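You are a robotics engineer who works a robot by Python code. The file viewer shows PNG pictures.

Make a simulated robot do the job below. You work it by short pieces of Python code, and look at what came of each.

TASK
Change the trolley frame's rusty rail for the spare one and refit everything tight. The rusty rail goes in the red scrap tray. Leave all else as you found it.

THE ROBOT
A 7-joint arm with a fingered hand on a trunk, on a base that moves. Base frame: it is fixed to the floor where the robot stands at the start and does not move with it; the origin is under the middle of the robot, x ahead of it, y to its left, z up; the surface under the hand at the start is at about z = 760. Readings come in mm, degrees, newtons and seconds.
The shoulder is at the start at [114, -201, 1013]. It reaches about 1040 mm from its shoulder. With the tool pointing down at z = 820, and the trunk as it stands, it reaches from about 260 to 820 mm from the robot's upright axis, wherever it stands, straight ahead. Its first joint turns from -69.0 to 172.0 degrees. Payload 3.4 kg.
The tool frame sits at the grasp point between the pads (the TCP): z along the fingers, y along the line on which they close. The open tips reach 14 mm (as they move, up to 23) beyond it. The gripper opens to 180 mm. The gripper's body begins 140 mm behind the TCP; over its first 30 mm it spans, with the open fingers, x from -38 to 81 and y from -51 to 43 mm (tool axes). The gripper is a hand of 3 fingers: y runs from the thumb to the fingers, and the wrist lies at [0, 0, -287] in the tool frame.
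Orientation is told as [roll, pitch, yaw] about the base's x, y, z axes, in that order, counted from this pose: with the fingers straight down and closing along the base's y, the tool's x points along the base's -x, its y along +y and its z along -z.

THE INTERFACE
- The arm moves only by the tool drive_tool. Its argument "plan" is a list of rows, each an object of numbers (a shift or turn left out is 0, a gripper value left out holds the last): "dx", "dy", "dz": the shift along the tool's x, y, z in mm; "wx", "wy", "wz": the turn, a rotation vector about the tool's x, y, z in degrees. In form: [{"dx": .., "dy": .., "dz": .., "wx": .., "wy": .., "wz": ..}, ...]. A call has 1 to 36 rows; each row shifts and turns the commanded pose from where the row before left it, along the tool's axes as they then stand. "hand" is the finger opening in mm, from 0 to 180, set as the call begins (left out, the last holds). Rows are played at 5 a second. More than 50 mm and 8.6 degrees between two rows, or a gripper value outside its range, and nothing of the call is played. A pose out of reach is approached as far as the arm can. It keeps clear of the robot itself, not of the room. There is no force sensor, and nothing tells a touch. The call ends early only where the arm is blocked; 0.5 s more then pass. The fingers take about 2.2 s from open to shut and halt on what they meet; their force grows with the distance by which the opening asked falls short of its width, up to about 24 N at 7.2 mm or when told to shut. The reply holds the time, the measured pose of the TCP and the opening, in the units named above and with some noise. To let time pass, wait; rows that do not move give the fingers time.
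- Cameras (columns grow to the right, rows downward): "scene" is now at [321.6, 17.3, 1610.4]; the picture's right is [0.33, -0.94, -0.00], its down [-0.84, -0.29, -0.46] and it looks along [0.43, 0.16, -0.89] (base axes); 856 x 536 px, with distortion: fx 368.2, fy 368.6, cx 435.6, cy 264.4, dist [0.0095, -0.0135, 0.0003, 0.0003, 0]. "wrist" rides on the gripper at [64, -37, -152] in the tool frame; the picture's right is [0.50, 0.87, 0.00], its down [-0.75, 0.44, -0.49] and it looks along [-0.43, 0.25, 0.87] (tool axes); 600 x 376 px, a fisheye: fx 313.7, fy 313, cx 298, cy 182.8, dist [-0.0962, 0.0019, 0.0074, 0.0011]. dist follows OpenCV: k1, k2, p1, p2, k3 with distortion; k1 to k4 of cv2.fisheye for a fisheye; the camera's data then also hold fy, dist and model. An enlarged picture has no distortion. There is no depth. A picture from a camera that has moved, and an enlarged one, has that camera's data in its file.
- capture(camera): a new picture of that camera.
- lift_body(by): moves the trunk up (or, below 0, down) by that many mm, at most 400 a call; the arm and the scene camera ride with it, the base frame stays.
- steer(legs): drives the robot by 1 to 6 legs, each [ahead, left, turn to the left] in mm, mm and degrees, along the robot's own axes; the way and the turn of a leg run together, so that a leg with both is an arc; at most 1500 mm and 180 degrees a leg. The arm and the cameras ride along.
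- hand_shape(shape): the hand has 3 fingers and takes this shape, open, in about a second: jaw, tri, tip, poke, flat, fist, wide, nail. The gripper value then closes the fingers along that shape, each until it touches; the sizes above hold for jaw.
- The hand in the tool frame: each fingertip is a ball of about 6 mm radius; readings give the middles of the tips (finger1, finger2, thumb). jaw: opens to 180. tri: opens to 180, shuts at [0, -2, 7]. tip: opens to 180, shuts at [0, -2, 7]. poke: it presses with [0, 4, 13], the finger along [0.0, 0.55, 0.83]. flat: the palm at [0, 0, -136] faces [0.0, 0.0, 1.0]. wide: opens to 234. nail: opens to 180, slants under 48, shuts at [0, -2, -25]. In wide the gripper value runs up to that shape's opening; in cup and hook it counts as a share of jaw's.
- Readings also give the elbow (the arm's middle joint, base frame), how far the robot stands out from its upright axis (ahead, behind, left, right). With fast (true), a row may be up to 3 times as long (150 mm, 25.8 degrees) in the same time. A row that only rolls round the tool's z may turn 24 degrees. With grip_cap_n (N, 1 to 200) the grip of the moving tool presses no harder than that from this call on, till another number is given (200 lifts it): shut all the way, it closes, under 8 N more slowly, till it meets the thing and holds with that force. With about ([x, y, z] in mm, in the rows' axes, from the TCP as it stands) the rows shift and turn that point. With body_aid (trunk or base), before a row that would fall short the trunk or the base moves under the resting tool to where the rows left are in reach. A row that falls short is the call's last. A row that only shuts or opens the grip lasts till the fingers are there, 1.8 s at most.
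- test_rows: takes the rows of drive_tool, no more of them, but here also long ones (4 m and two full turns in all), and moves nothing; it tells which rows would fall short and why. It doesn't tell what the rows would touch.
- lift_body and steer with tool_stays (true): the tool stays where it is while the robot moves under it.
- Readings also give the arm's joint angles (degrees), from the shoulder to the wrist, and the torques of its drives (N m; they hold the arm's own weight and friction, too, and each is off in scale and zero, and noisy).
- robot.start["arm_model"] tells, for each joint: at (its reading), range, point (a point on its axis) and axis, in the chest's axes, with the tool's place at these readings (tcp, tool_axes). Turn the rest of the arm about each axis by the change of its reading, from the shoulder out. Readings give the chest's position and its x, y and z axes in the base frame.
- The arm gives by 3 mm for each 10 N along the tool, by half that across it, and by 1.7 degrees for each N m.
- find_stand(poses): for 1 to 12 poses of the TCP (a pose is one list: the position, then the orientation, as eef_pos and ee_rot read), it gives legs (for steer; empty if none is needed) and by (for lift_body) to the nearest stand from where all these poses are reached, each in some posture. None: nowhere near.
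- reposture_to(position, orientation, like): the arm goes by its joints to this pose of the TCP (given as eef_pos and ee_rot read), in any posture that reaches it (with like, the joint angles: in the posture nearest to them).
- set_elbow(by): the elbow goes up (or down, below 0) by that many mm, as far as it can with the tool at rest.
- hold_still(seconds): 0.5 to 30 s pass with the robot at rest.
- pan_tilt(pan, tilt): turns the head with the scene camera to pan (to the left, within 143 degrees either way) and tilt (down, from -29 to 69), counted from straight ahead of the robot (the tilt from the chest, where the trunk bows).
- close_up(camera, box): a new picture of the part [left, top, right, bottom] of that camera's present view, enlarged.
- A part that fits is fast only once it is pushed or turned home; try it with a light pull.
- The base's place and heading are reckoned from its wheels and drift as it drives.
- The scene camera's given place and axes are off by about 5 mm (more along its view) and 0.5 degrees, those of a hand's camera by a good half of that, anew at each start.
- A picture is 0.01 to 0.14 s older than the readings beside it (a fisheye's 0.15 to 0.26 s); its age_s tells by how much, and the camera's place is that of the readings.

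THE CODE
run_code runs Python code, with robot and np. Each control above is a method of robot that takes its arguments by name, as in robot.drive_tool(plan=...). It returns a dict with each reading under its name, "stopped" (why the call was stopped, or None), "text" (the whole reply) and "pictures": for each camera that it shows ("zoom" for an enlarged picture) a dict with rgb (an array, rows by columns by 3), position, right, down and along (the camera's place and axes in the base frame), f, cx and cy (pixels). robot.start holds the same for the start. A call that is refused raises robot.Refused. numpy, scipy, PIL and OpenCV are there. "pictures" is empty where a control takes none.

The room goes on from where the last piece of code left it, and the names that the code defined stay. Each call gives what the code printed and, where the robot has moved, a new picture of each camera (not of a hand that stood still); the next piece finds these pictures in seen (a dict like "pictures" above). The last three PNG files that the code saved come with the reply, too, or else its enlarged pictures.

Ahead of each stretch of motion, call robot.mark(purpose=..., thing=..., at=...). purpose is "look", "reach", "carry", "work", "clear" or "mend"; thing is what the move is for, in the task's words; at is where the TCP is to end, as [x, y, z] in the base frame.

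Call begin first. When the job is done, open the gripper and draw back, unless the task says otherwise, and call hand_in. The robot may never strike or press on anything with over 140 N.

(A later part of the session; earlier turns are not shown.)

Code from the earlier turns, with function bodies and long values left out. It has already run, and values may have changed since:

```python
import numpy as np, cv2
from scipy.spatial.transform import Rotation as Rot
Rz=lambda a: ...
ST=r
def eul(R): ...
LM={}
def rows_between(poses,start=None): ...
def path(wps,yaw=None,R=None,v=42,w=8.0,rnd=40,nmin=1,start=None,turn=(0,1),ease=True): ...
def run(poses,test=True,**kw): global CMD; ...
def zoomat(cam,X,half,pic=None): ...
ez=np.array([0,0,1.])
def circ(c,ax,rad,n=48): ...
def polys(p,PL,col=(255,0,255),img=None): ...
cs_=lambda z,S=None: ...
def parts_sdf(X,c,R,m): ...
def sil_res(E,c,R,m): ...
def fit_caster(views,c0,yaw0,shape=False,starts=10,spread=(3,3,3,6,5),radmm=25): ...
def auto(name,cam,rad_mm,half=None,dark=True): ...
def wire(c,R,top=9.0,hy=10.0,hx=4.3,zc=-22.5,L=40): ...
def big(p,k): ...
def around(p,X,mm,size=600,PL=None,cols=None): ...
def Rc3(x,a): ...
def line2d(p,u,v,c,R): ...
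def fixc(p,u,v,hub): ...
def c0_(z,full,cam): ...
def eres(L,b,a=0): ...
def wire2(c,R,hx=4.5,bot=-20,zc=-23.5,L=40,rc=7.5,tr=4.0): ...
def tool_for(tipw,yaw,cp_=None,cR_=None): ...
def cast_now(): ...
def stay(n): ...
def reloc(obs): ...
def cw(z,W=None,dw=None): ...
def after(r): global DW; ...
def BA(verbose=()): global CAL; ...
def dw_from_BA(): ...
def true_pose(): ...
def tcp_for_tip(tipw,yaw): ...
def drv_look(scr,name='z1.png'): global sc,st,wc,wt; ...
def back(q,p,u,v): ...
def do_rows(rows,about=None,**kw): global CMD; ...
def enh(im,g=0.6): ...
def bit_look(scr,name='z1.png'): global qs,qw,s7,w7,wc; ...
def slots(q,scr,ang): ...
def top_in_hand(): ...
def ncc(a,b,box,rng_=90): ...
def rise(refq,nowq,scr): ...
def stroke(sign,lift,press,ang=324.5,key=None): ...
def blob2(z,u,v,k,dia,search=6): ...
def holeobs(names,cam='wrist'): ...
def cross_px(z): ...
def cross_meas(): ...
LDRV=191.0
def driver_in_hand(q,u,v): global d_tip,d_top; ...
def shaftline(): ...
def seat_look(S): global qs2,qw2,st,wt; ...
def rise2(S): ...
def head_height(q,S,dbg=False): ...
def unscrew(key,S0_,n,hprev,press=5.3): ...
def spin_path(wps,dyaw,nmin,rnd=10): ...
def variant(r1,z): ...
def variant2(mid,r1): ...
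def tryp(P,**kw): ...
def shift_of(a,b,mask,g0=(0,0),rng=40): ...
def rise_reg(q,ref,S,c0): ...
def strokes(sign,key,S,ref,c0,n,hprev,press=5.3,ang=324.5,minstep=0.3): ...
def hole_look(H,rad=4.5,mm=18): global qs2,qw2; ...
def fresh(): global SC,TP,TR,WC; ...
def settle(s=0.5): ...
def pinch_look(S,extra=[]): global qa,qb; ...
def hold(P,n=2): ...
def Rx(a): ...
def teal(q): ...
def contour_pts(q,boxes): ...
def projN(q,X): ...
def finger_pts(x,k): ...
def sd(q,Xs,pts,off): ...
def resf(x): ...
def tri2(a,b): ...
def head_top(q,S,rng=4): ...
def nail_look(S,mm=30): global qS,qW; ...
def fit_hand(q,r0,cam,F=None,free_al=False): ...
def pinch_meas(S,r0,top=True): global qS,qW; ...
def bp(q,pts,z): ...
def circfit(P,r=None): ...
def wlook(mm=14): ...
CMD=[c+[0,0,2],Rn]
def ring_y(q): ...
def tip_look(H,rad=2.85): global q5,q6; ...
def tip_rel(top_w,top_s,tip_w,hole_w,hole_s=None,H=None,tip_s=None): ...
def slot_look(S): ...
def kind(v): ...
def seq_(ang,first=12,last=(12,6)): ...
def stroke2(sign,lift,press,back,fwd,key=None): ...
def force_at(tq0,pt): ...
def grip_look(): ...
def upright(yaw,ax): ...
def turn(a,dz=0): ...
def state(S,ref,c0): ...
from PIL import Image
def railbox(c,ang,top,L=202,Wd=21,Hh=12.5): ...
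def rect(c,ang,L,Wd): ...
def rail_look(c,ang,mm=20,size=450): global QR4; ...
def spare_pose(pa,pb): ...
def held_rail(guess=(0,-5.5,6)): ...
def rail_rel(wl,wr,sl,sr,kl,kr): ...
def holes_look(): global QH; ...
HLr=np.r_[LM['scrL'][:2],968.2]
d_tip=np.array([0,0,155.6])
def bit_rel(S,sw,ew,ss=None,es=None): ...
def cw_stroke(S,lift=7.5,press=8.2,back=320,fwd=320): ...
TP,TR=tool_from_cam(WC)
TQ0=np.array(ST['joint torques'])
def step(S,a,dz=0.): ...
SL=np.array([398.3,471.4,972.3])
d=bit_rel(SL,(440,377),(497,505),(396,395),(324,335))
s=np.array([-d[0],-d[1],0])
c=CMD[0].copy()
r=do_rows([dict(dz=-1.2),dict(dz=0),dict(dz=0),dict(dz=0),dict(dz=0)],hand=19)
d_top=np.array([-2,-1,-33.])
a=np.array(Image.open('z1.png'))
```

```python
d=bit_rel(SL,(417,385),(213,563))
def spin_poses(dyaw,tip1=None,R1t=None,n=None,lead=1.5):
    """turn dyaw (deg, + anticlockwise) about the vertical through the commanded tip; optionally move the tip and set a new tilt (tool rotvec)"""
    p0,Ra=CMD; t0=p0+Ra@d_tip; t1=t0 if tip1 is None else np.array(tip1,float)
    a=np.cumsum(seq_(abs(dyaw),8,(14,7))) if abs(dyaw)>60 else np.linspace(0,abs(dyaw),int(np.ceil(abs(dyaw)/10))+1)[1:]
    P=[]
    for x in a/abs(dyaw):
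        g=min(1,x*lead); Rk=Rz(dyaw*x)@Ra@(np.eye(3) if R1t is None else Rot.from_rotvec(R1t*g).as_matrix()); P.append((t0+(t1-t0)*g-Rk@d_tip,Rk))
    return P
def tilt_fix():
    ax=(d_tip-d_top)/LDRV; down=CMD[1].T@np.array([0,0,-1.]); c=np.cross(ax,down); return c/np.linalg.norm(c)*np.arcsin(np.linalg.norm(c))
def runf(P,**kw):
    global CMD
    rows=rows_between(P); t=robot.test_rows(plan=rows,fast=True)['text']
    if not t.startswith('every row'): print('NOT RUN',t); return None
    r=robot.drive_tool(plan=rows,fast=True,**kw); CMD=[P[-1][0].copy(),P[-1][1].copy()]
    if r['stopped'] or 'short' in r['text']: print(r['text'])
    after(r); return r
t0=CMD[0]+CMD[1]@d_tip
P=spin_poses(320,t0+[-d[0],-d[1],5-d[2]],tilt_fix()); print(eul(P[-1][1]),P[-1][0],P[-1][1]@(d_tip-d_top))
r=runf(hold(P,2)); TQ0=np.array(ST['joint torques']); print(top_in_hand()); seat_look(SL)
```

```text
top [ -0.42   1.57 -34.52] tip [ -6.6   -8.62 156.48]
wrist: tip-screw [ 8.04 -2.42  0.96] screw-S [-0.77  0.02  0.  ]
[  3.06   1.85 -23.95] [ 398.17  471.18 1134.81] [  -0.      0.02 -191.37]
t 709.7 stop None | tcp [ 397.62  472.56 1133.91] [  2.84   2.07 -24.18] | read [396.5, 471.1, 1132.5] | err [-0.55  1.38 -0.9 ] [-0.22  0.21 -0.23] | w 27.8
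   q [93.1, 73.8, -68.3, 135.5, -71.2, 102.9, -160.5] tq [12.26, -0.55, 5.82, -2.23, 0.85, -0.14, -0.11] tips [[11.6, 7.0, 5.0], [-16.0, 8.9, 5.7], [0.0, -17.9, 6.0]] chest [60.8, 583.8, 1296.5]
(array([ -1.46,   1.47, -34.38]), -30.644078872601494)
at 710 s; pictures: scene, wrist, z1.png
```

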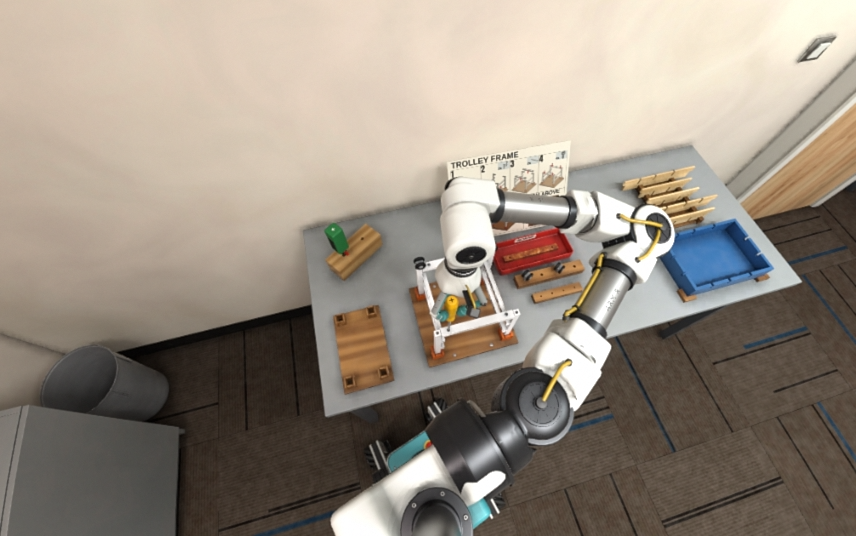

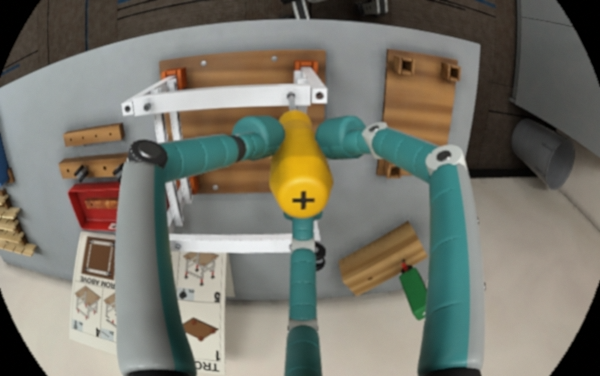

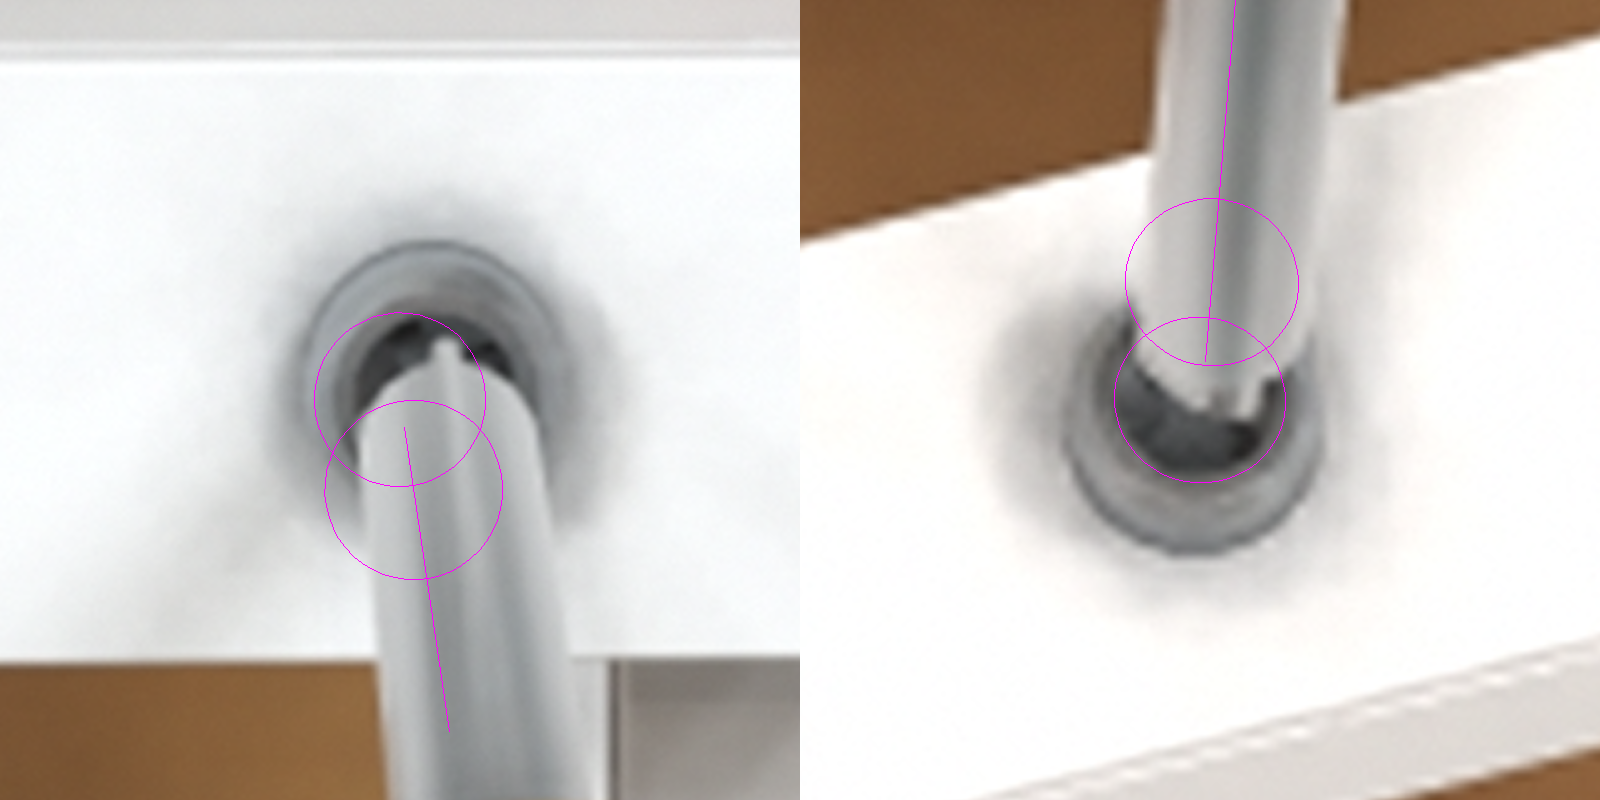

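```python
d=bit_rel(SL,(437,394),(450,443),(396,395),(425,320))
```

```text
top [ -1.46   1.48 -34.36] tip [ -4.5   -8.3  156.64]
wrist: tip-screw [-1.62 -0.14  4.69] screw-S [-0.32  1.29  0.  ]
scene: tip-screw [-1.88 -0.21  4.68] screw-S [0.22 0.07 0.  ]
tri [-1.69 -0.18  4.35]
at 710 s; pictures: 2238_zoom.png
```

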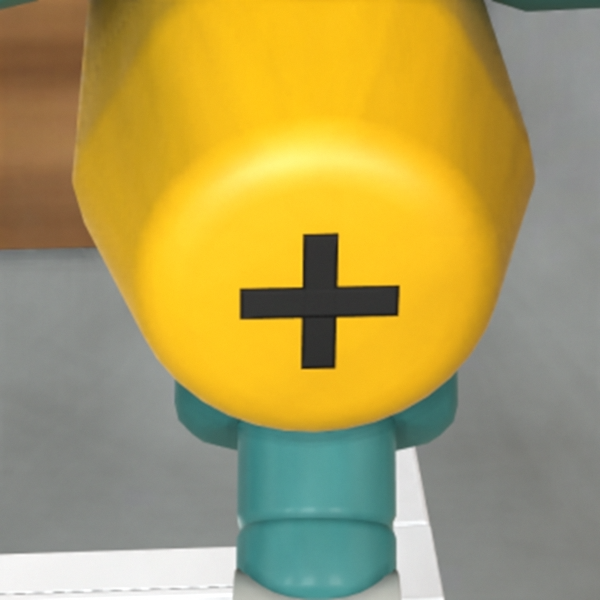

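```python
def seat(d,depth):
    p0,Ra=CMD; t0=p0+Ra@d_tip; Rn=Ra@Rot.from_rotvec(tilt_fix()).as_matrix(); t1=t0+[-d[0],-d[1],-min(1.5,max(0,d[2]-2))]
    P=path([t1-Rn@d_tip],R=Rn,nmin=2,ease=False); t2=t1.copy(); t2[2]=t0[2]-d[2]-depth
    P+=path([t2-Rn@d_tip],nmin=5,start=P[-1]); return run(hold(P,1))
robot.mark(purpose='work',thing='left rail screw',at=[float(x) for x in CMD[0]+[1.7,0,-13]])
r=seat(np.array([-1.7,-0.18,4.5]),8.3); print(force_at(TQ0,SL)[0],top_in_hand()); slot_look(SL)
```

```text
t 711.4 stop None | tcp [ 395.58  474.25 1125.32] [  2.62   1.22 -24.  ] | read [393.9, 473.8, 1126.0] | err [-2.06  1.51  3.32] [-0.31  0.31 -0.04] | w 27.9
   q [92.4, 73.1, -68.7, 136.5, -72.8, 102.5, -159.2] tq [9.4, -0.36, 3.38, -0.96, 0.13, -0.06, -0.13] tips [[11.6, 7.0, 5.0], [-16.0, 8.9, 5.7], [-0.4, -17.0, 5.7]] chest [60.0, 583.7, 1295.9]
[  0.15   0.09 -10.89] (array([ -0.93,   1.01, -35.39]), -29.936771729397076)
at 711 s; pictures: scene, wrist, z2.png
```

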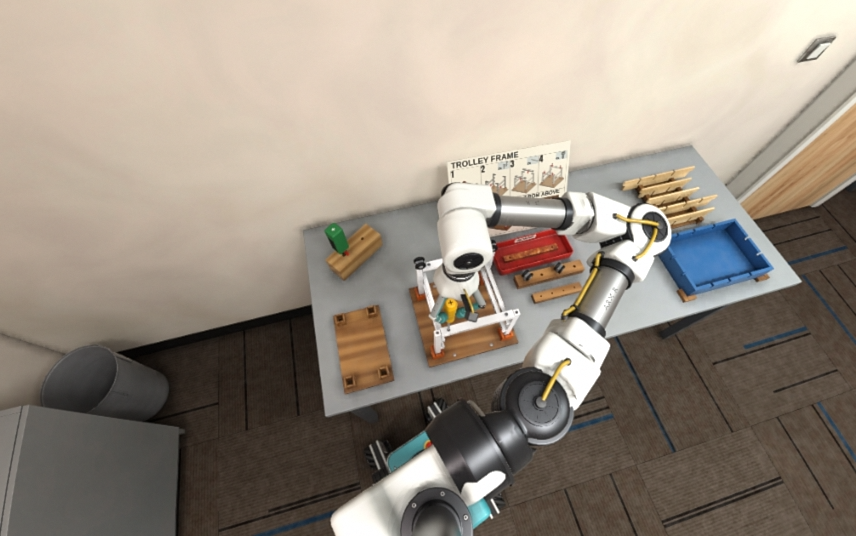

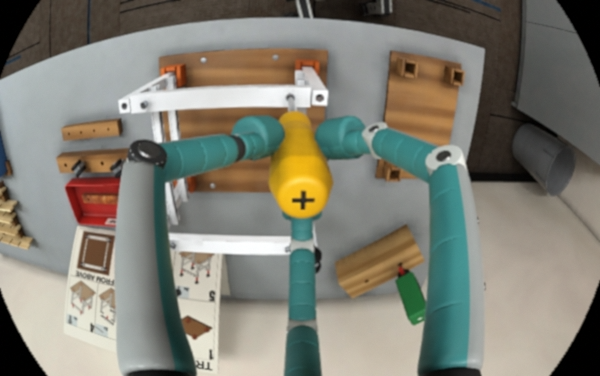

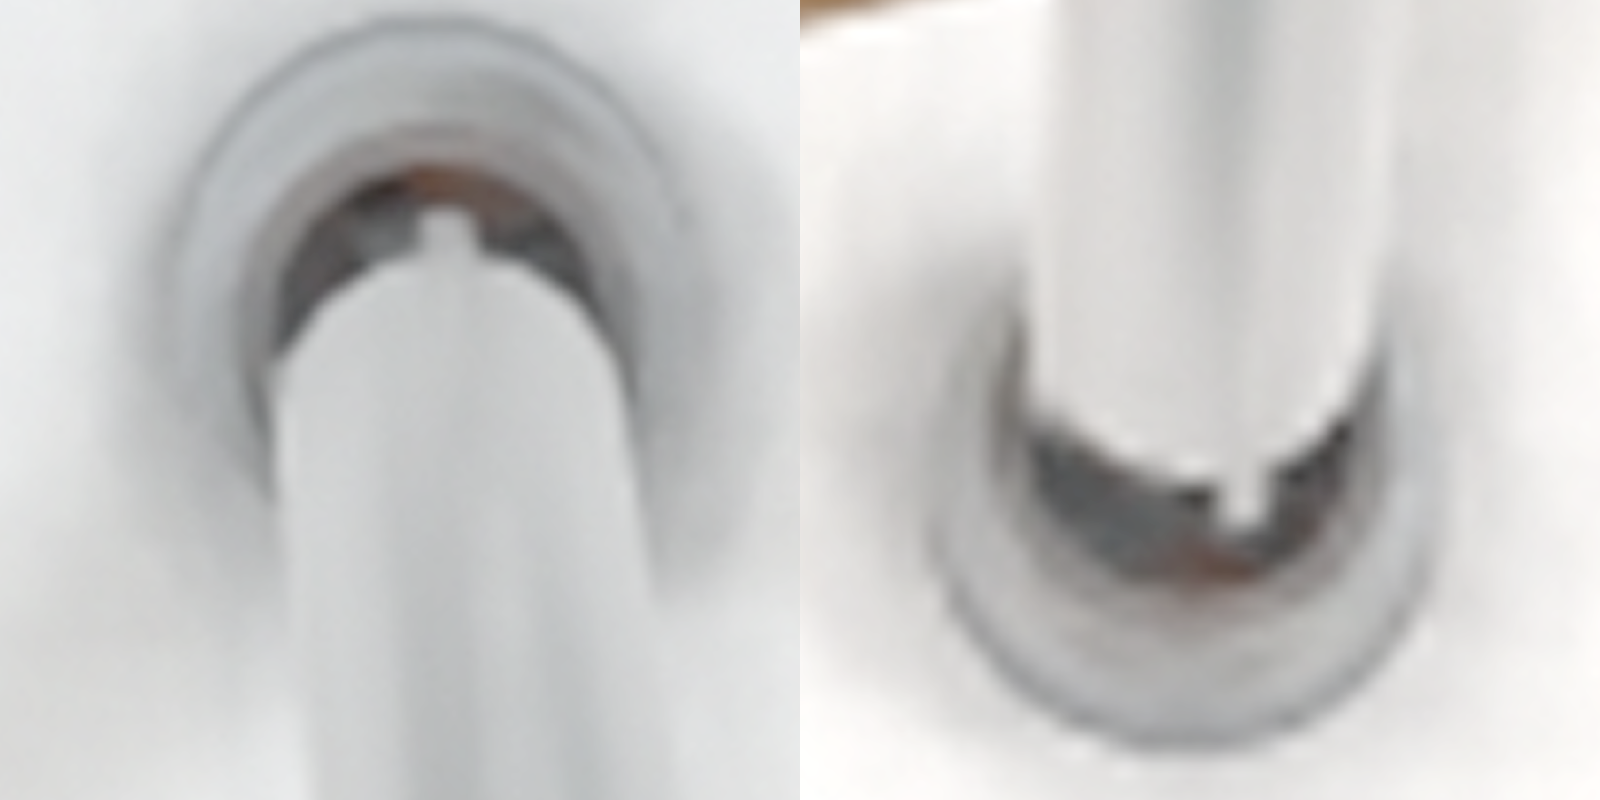

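```python
def step2(S,a,dz=0.):
    t0=CMD[0]+CMD[1]@d_tip; r=runf(hold(spin_poses(-a,t0+[0,0,-dz],lead=4),1)); slot_look(S)
    print('   >> F',force_at(TQ0,S)[0],'hand',top_in_hand(),'tq7',ST['joint torques'][6],'yaw err',round(eul(TR)[2]-eul(CMD[1])[2],2))
    return np.array(Image.open('z2.png').resize((1000,500)))
ims=[step2(SL,50,1.5)]
if ST['joint torques'][6]<0.05: ims.append(step2(SL,50,0.3))
Image.fromarray(np.vstack(ims)).save('z2.png')
```

```text
t 713.0 stop None | tcp [ 398.68  473.64 1124.39] [  2.75   0.78 -73.99] | read [396.6, 474.6, 1123.7] | err [-0.41 -0.03  3.89] [-0.18 -0.13 -0.04] | w 28.5
   q [97.4, 72.0, -72.7, 137.5, -73.6, 102.7, -107.6] tq [9.5, -0.41, 2.18, -0.21, 0.02, -0.12, -0.05] tips [[11.6, 7.0, 5.0], [-16.0, 8.9, 5.7], [0.1, -18.6, 6.2]] chest [60.1, 585.1, 1294.1]
   >> F [  0.12   0.13 -15.15] hand (array([ -1.89,   0.85, -35.37]), -30.413096242584132) tq7 -0.05 yaw err -0.04
t 714.6 stop None | tcp [ 400.11  473.89 1125.01] [   2.7     0.82 -123.96] | read [398.8, 473.6, 1124.5] | err [-0.62  0.71  4.81] [-0.23 -0.09 -0.01] | w 28.6
   q [98.8, 69.7, -74.9, 136.9, -74.2, 104.1, -56.1] tq [10.18, -1.55, 2.27, -0.62, 0.05, -0.15, -0.02] tips [[11.6, 7.0, 5.0], [-16.0, 8.9, 5.7], [0.1, -18.6, 6.2]] chest [60.8, 585.3, 1295.2]
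   >> F [  0.2   -0.18 -13.85] hand (array([ -1.69,   0.4 , -35.68]), -29.93623799676965) tq7 -0.02 yaw err -0.01
at 715 s; pictures: scene, wrist, z2.png
```

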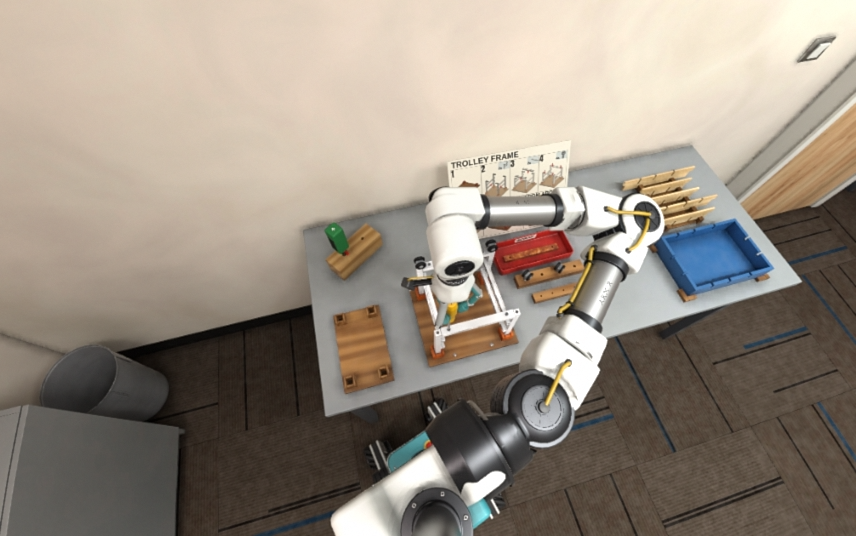

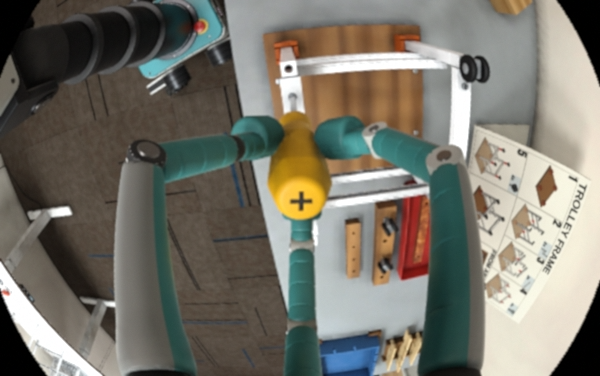

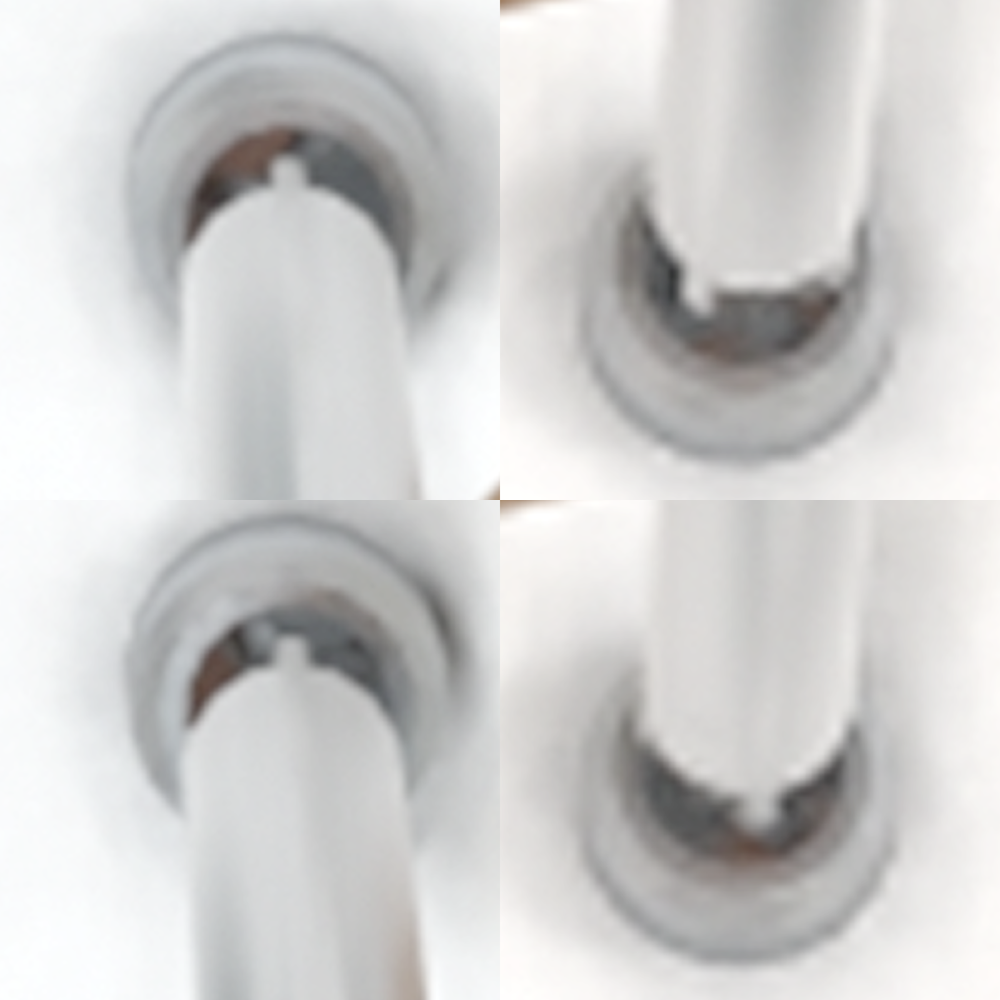

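```python
def slots_big(S):
    X=S+[0,0,0]; out=[]
    for cam in('wrist','scene'):
        q=around(cw(zoomat('wrist',X,12)) if cam=='wrist' else cs_(zoomat('scene',X,12)),X,6,900); g=q['rgb'].astype(float)
        out.append((np.clip((g-20)/150,0,1)**.9*255).astype(np.uint8))
    return np.hstack(out)
B0=slots_big(SL); Image.fromarray(B0).save('z2.png')
```

```text
at 715 s; pictures: z2.png
```

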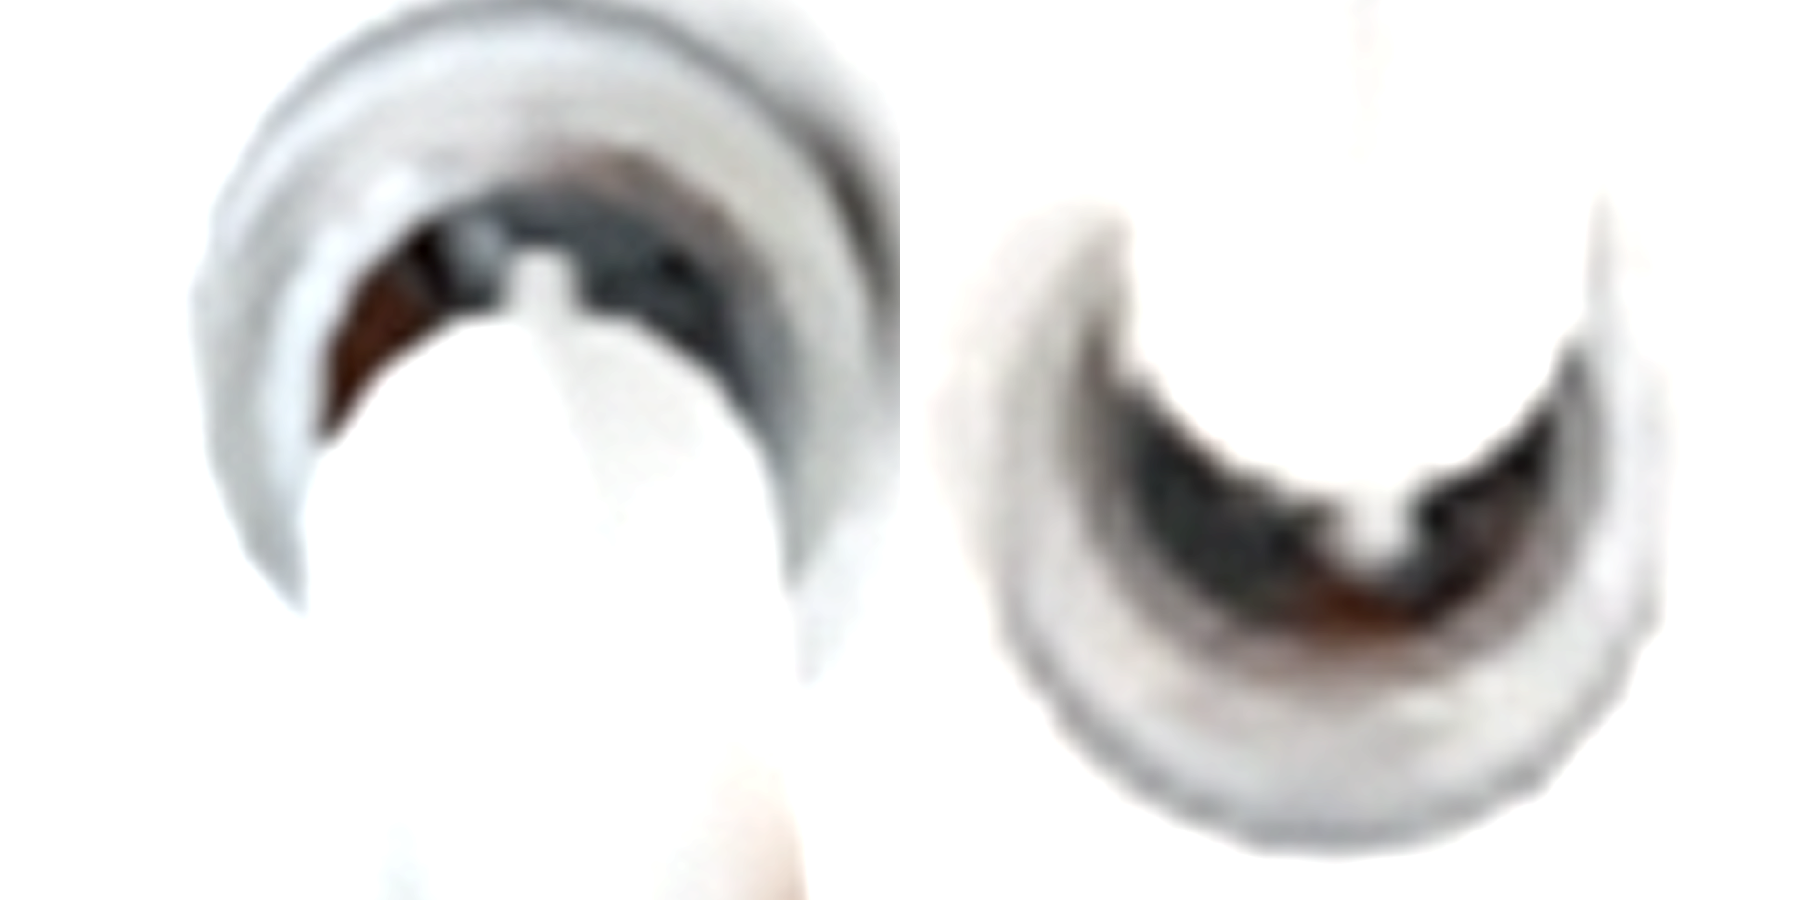

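```python
robot.mark(purpose='work',thing='left rail screw',at=[float(x) for x in CMD[0]+[0,0,-2.3]])
print(CMD[0],eul(CMD[1]),ST['time'])
r=run(hold(path([CMD[0]+[0,0,-2.3]],nmin=2,ease=False),1)); f=force_at(TQ0,SL)[0]; print(f,top_in_hand())
if abs(f[0])<2 and abs(f[1])<2 and f[2]>-24:
    step2(SL,45,0.0)
B1=slots_big(SL); Image.fromarray(np.vstack([B0,B1])[::2,::2].copy()).save('z1.png'); Image.fromarray(B1).save('z2.png')
```

```text
[ 400.73  473.17 1120.2 ] [   2.93    0.91 -123.95] 714.6
t 715.4 stop None | tcp [ 399.04  473.89 1125.51] [   2.71    0.92 -124.06] | read [398.1, 475.2, 1123.8] | err [-1.69  0.71  7.61] [-0.22  0.01 -0.11] | w 28.8
   q [98.7, 69.7, -74.9, 137.1, -74.2, 104.1, -55.8] tq [8.17, -1.7, 1.48, -0.09, -0.26, -0.17, -0.07] tips [[11.6, 7.0, 5.0], [-16.4, 10.8, 5.7], [0.1, -17.8, 5.5]] chest [60.3, 585.3, 1295.2]
[  0.38  -0.21 -18.58] (array([ -1.29,   0.  , -36.57]), -29.89391870384093)
t 716.9 stop None | tcp [ 398.37  471.95 1124.52] [   2.86    0.92 -168.97] | read [397.0, 472.1, 1125.5] | err [-3.03  0.18  6.62] [-0.07  0.02 -0.02] | w 29.5
   q [102.4, 68.7, -79.1, 135.7, -72.9, 104.6, -11.1] tq [8.96, -1.55, 1.34, 0.07, -0.24, -0.39, -0.04] tips [[13.2, 6.9, 5.7], [-14.0, 11.5, 6.1], [-0.3, -15.9, 4.4]] chest [61.4, 585.1, 1291.2]
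   >> F [  0.09  -0.01 -18.49] hand (array([ -0.84,   2.17, -36.38]), -34.64928396874038) tq7 -0.04 yaw err -0.02
at 717 s; pictures: scene, wrist, z1.png, z2.png
```

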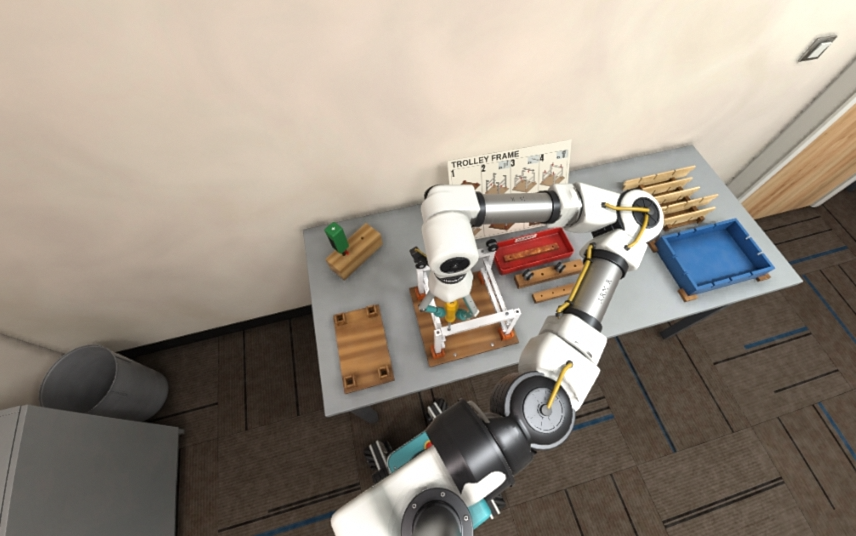

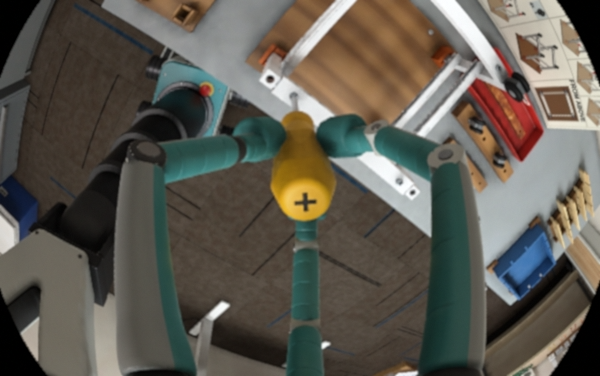

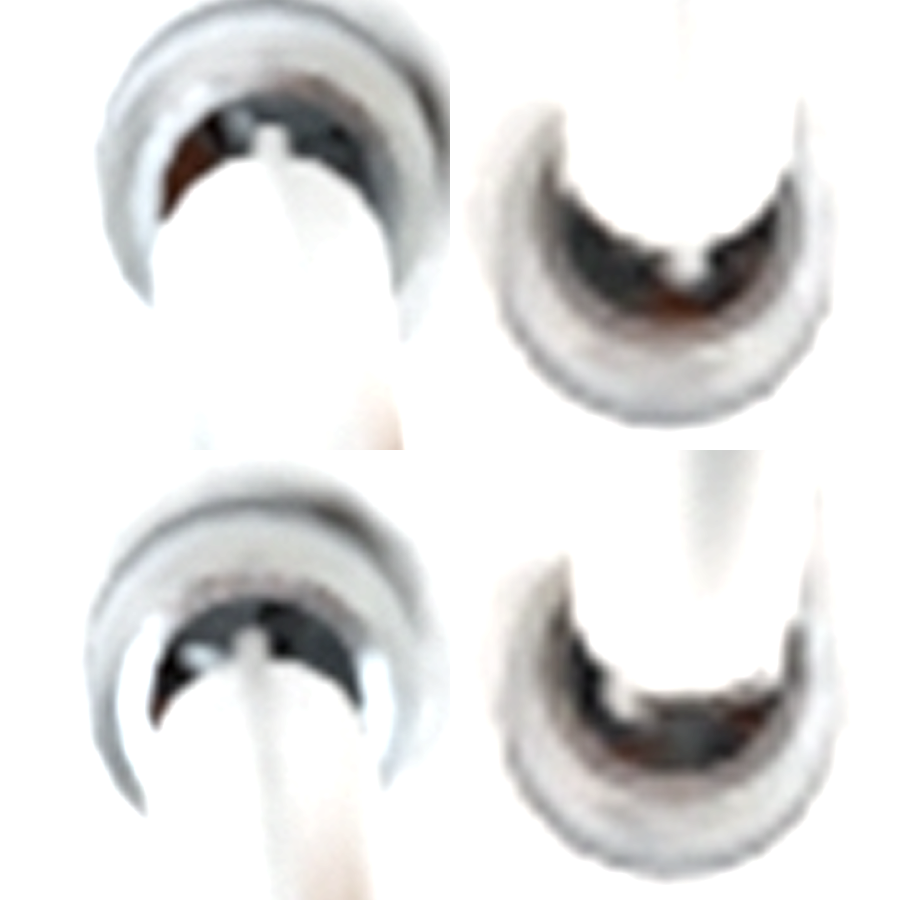

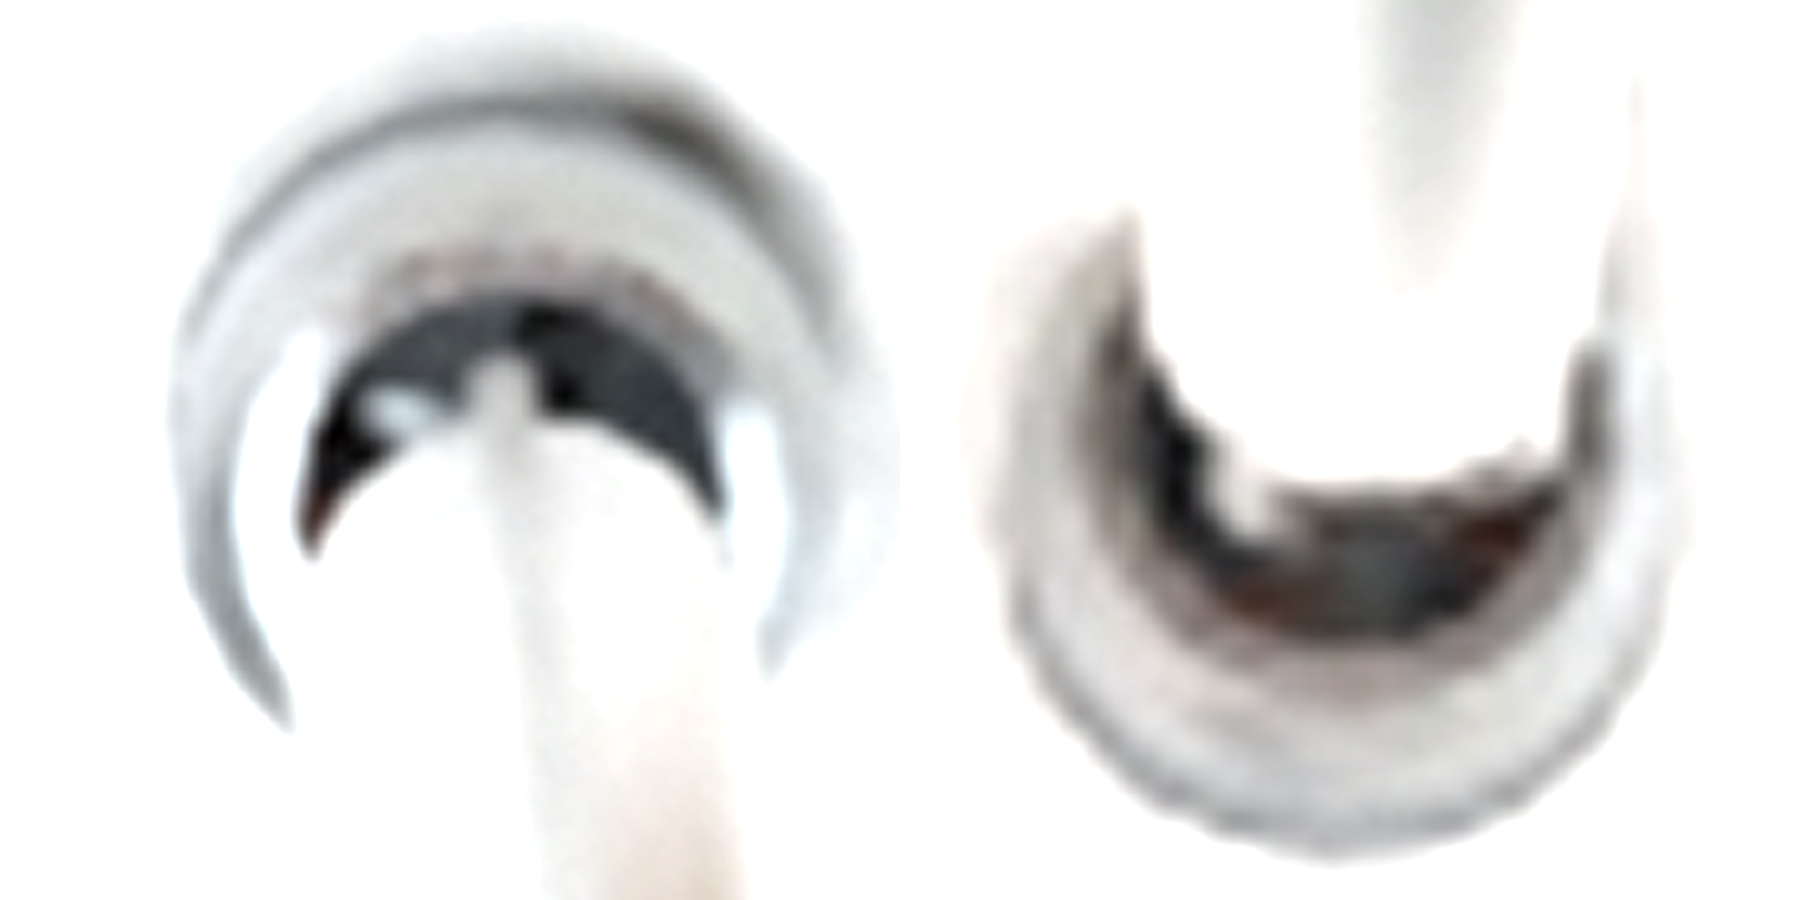

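```python
step2(SL,40,0.0)
B2=slots_big(SL); Image.fromarray(np.vstack([B1,B2])[::2,::2].copy()).save('z1.png'); Image.fromarray(B2).save('z2.png')
```

```text
t 718.4 stop None | tcp [ 399.9   470.96 1123.86] [  2.81   0.94 151.06] | read [398.6, 471.8, 1124.2] | err [-1.1   0.52  5.96] [-0.12  0.03  0.02] | w 29.6
   q [104.4, 68.8, -82.5, 134.3, -71.9, 103.9, 27.4] tq [9.67, -2.28, 2.31, 0.36, -0.22, -0.38, -0.04] tips [[13.2, 6.9, 5.7], [-14.0, 11.5, 6.1], [-0.3, -15.9, 4.4]] chest [60.1, 585.4, 1291.9]
   >> F [ -0.03   0.03 -15.71] hand (array([ -0.59,   2.3 , -36.69]), -35.040766488223205) tq7 -0.04 yaw err 0.02
at 718 s; pictures: scene, wrist, z1.png, z2.png
```

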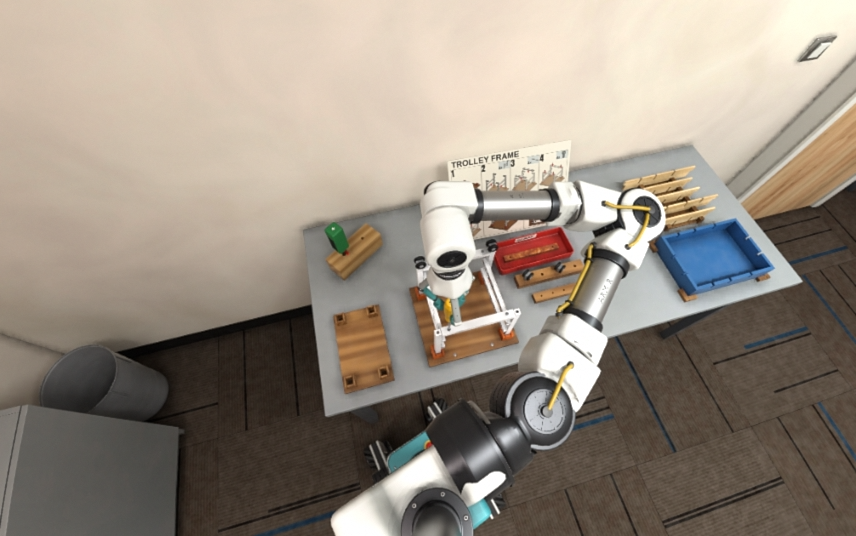

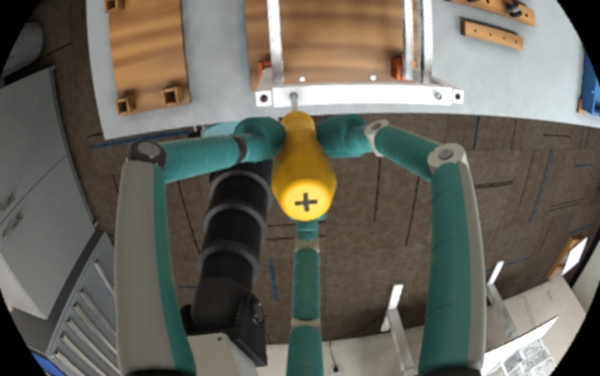

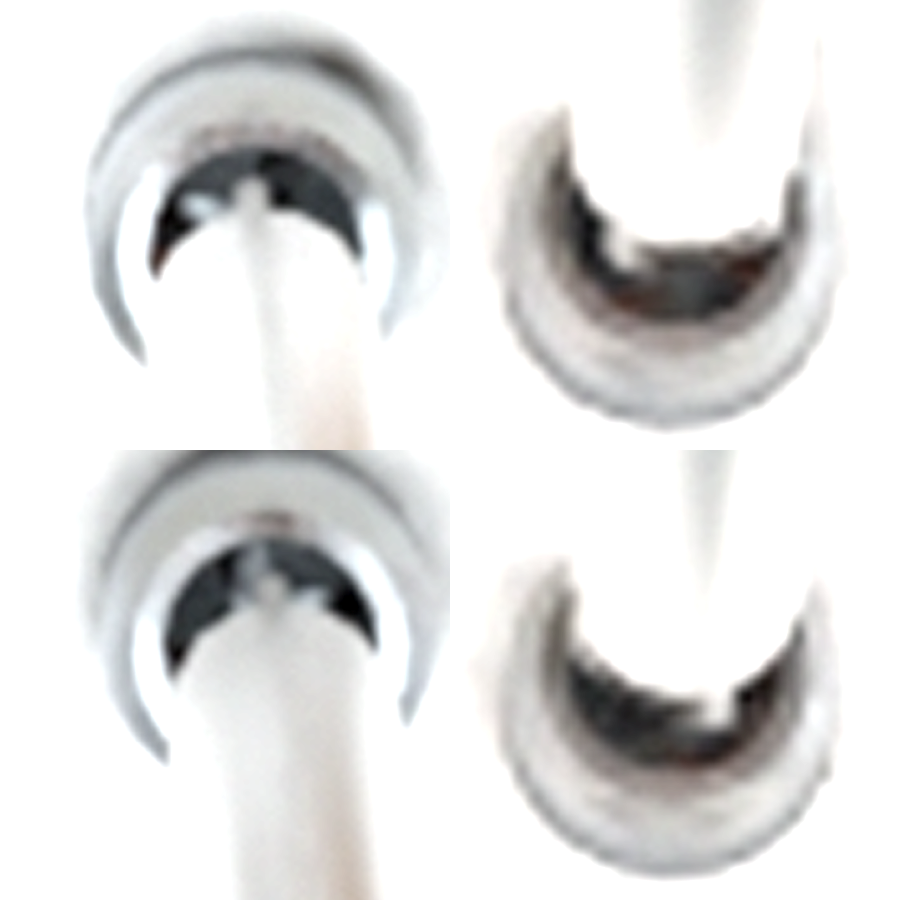

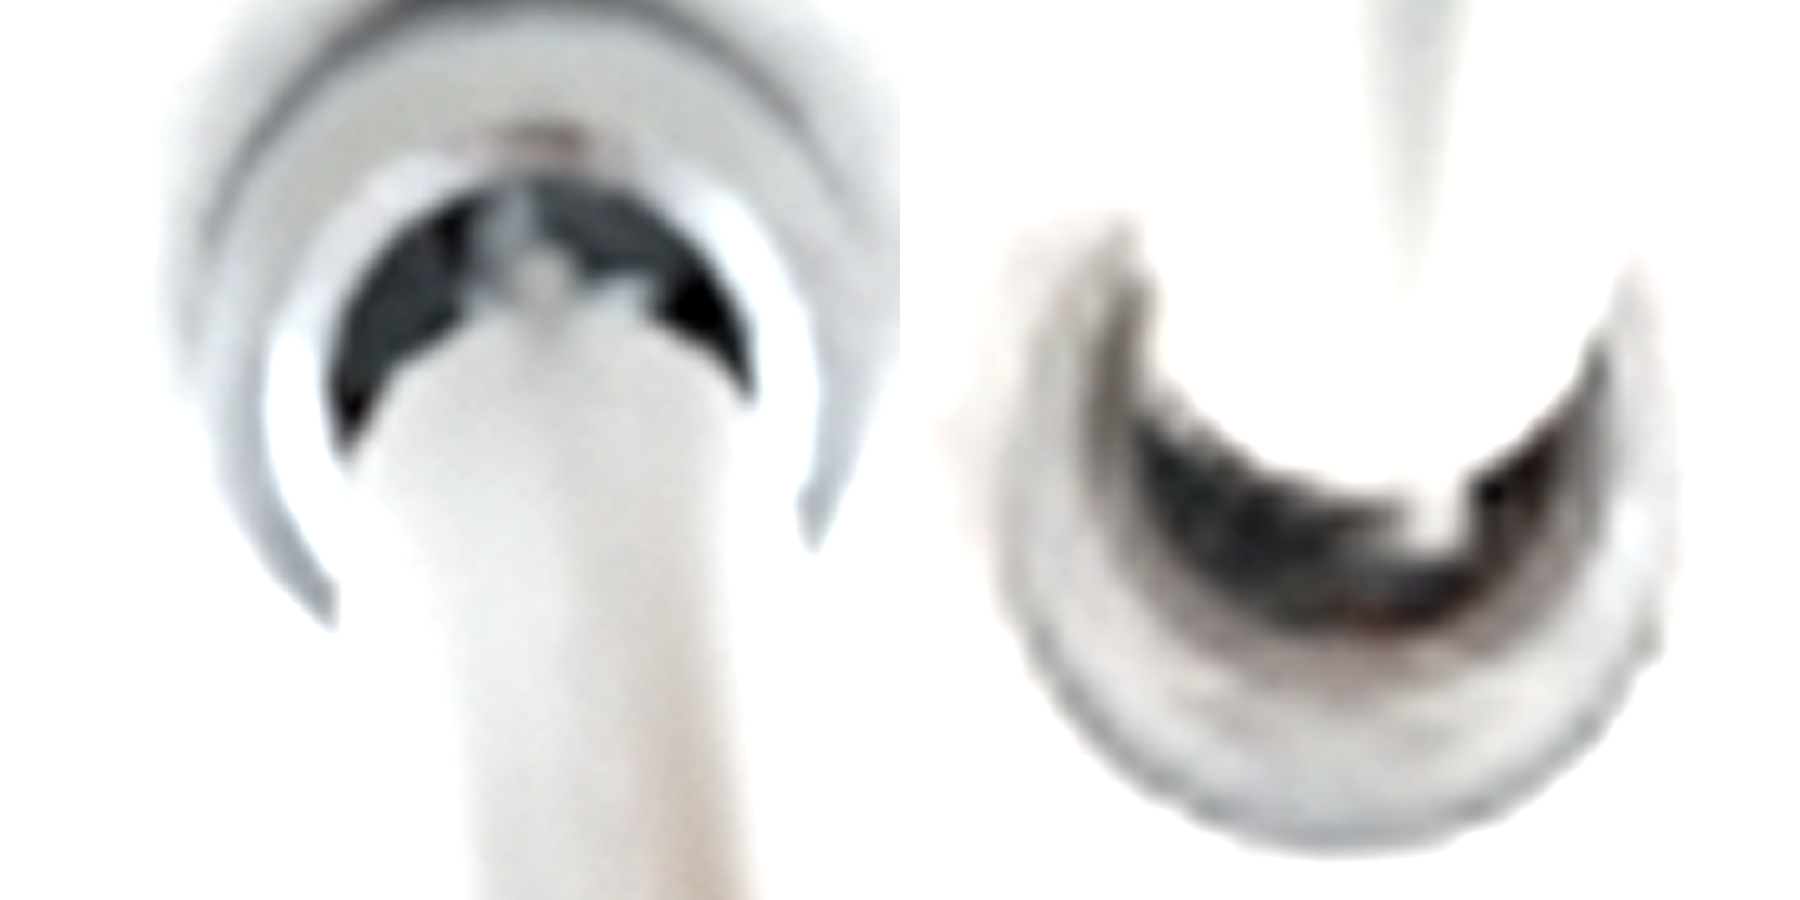

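```python
SR=np.array([410.1,311.7,976.0])
p0,Ra=CMD; t0=p0+Ra@d_tip; dxy=np.r_[(SR-SL)[:2],0]
robot.mark(purpose='carry',thing='yellow screwdriver',at=[float(x) for x in p0+dxy+[0,0,21]])
PT=path([t0+[0,0,30],t0+dxy+[0,0,32],t0+dxy+[0,0,21]],start=(t0,Ra),rnd=[12,9],v=24); n=len(PT)
k=np.arange(n); wt=np.where(k<2,0,np.minimum(1,np.minimum((k-1)/2.5,(n-k)/3.0))); f=np.cumsum(wt)/wt.sum()
P=[(t-Rz(145*x)@Ra@d_tip,Rz(145*x)@Ra) for (t,_),x in zip(PT,f)]; print(n,np.diff(f).max()*145)
r=runf(hold(P,2)); TQ0=np.array(ST['joint torques']); d_top,ang=top_in_hand(); print(d_top,ang); seat_look(SR)
ims=[]
for Hh in (HLr,np.r_[LM['scrFL'][:2],968.2]):
    q=around(cs_(zoomat('scene',Hh,12)),Hh+[0,0,4],12,800); ims.append(polys(q,[circ(Hh+[.3,-.4,4],ez,2.8)],img=q['rgb'].copy()))
Image.fromarray(np.hstack(ims)).save('z2.png')
```

```text
10 23.38709677419356
t 721.0 stop None | tcp [ 407.27  313.83 1139.09] [  2.77   0.79 -63.94] | read [406.9, 313.7, 1139.5] | err [-3.27 -0.07  0.19] [-0.16 -0.12  0.02] | w 29.1
   q [99.3, 104.5, -70.9, 132.9, -73.0, 108.4, -154.0] tq [3.8, -2.62, 5.9, -1.56, 0.78, -0.15, -0.09] tips [[13.2, 6.9, 5.7], [-14.0, 11.5, 6.1], [-0.3, -15.9, 4.4]] chest [59.6, 583.1, 1293.5]
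[ -0.39   2.87 -34.94] -34.95488722157497
at 721 s; pictures: scene, wrist, z1.png, z2.png
```

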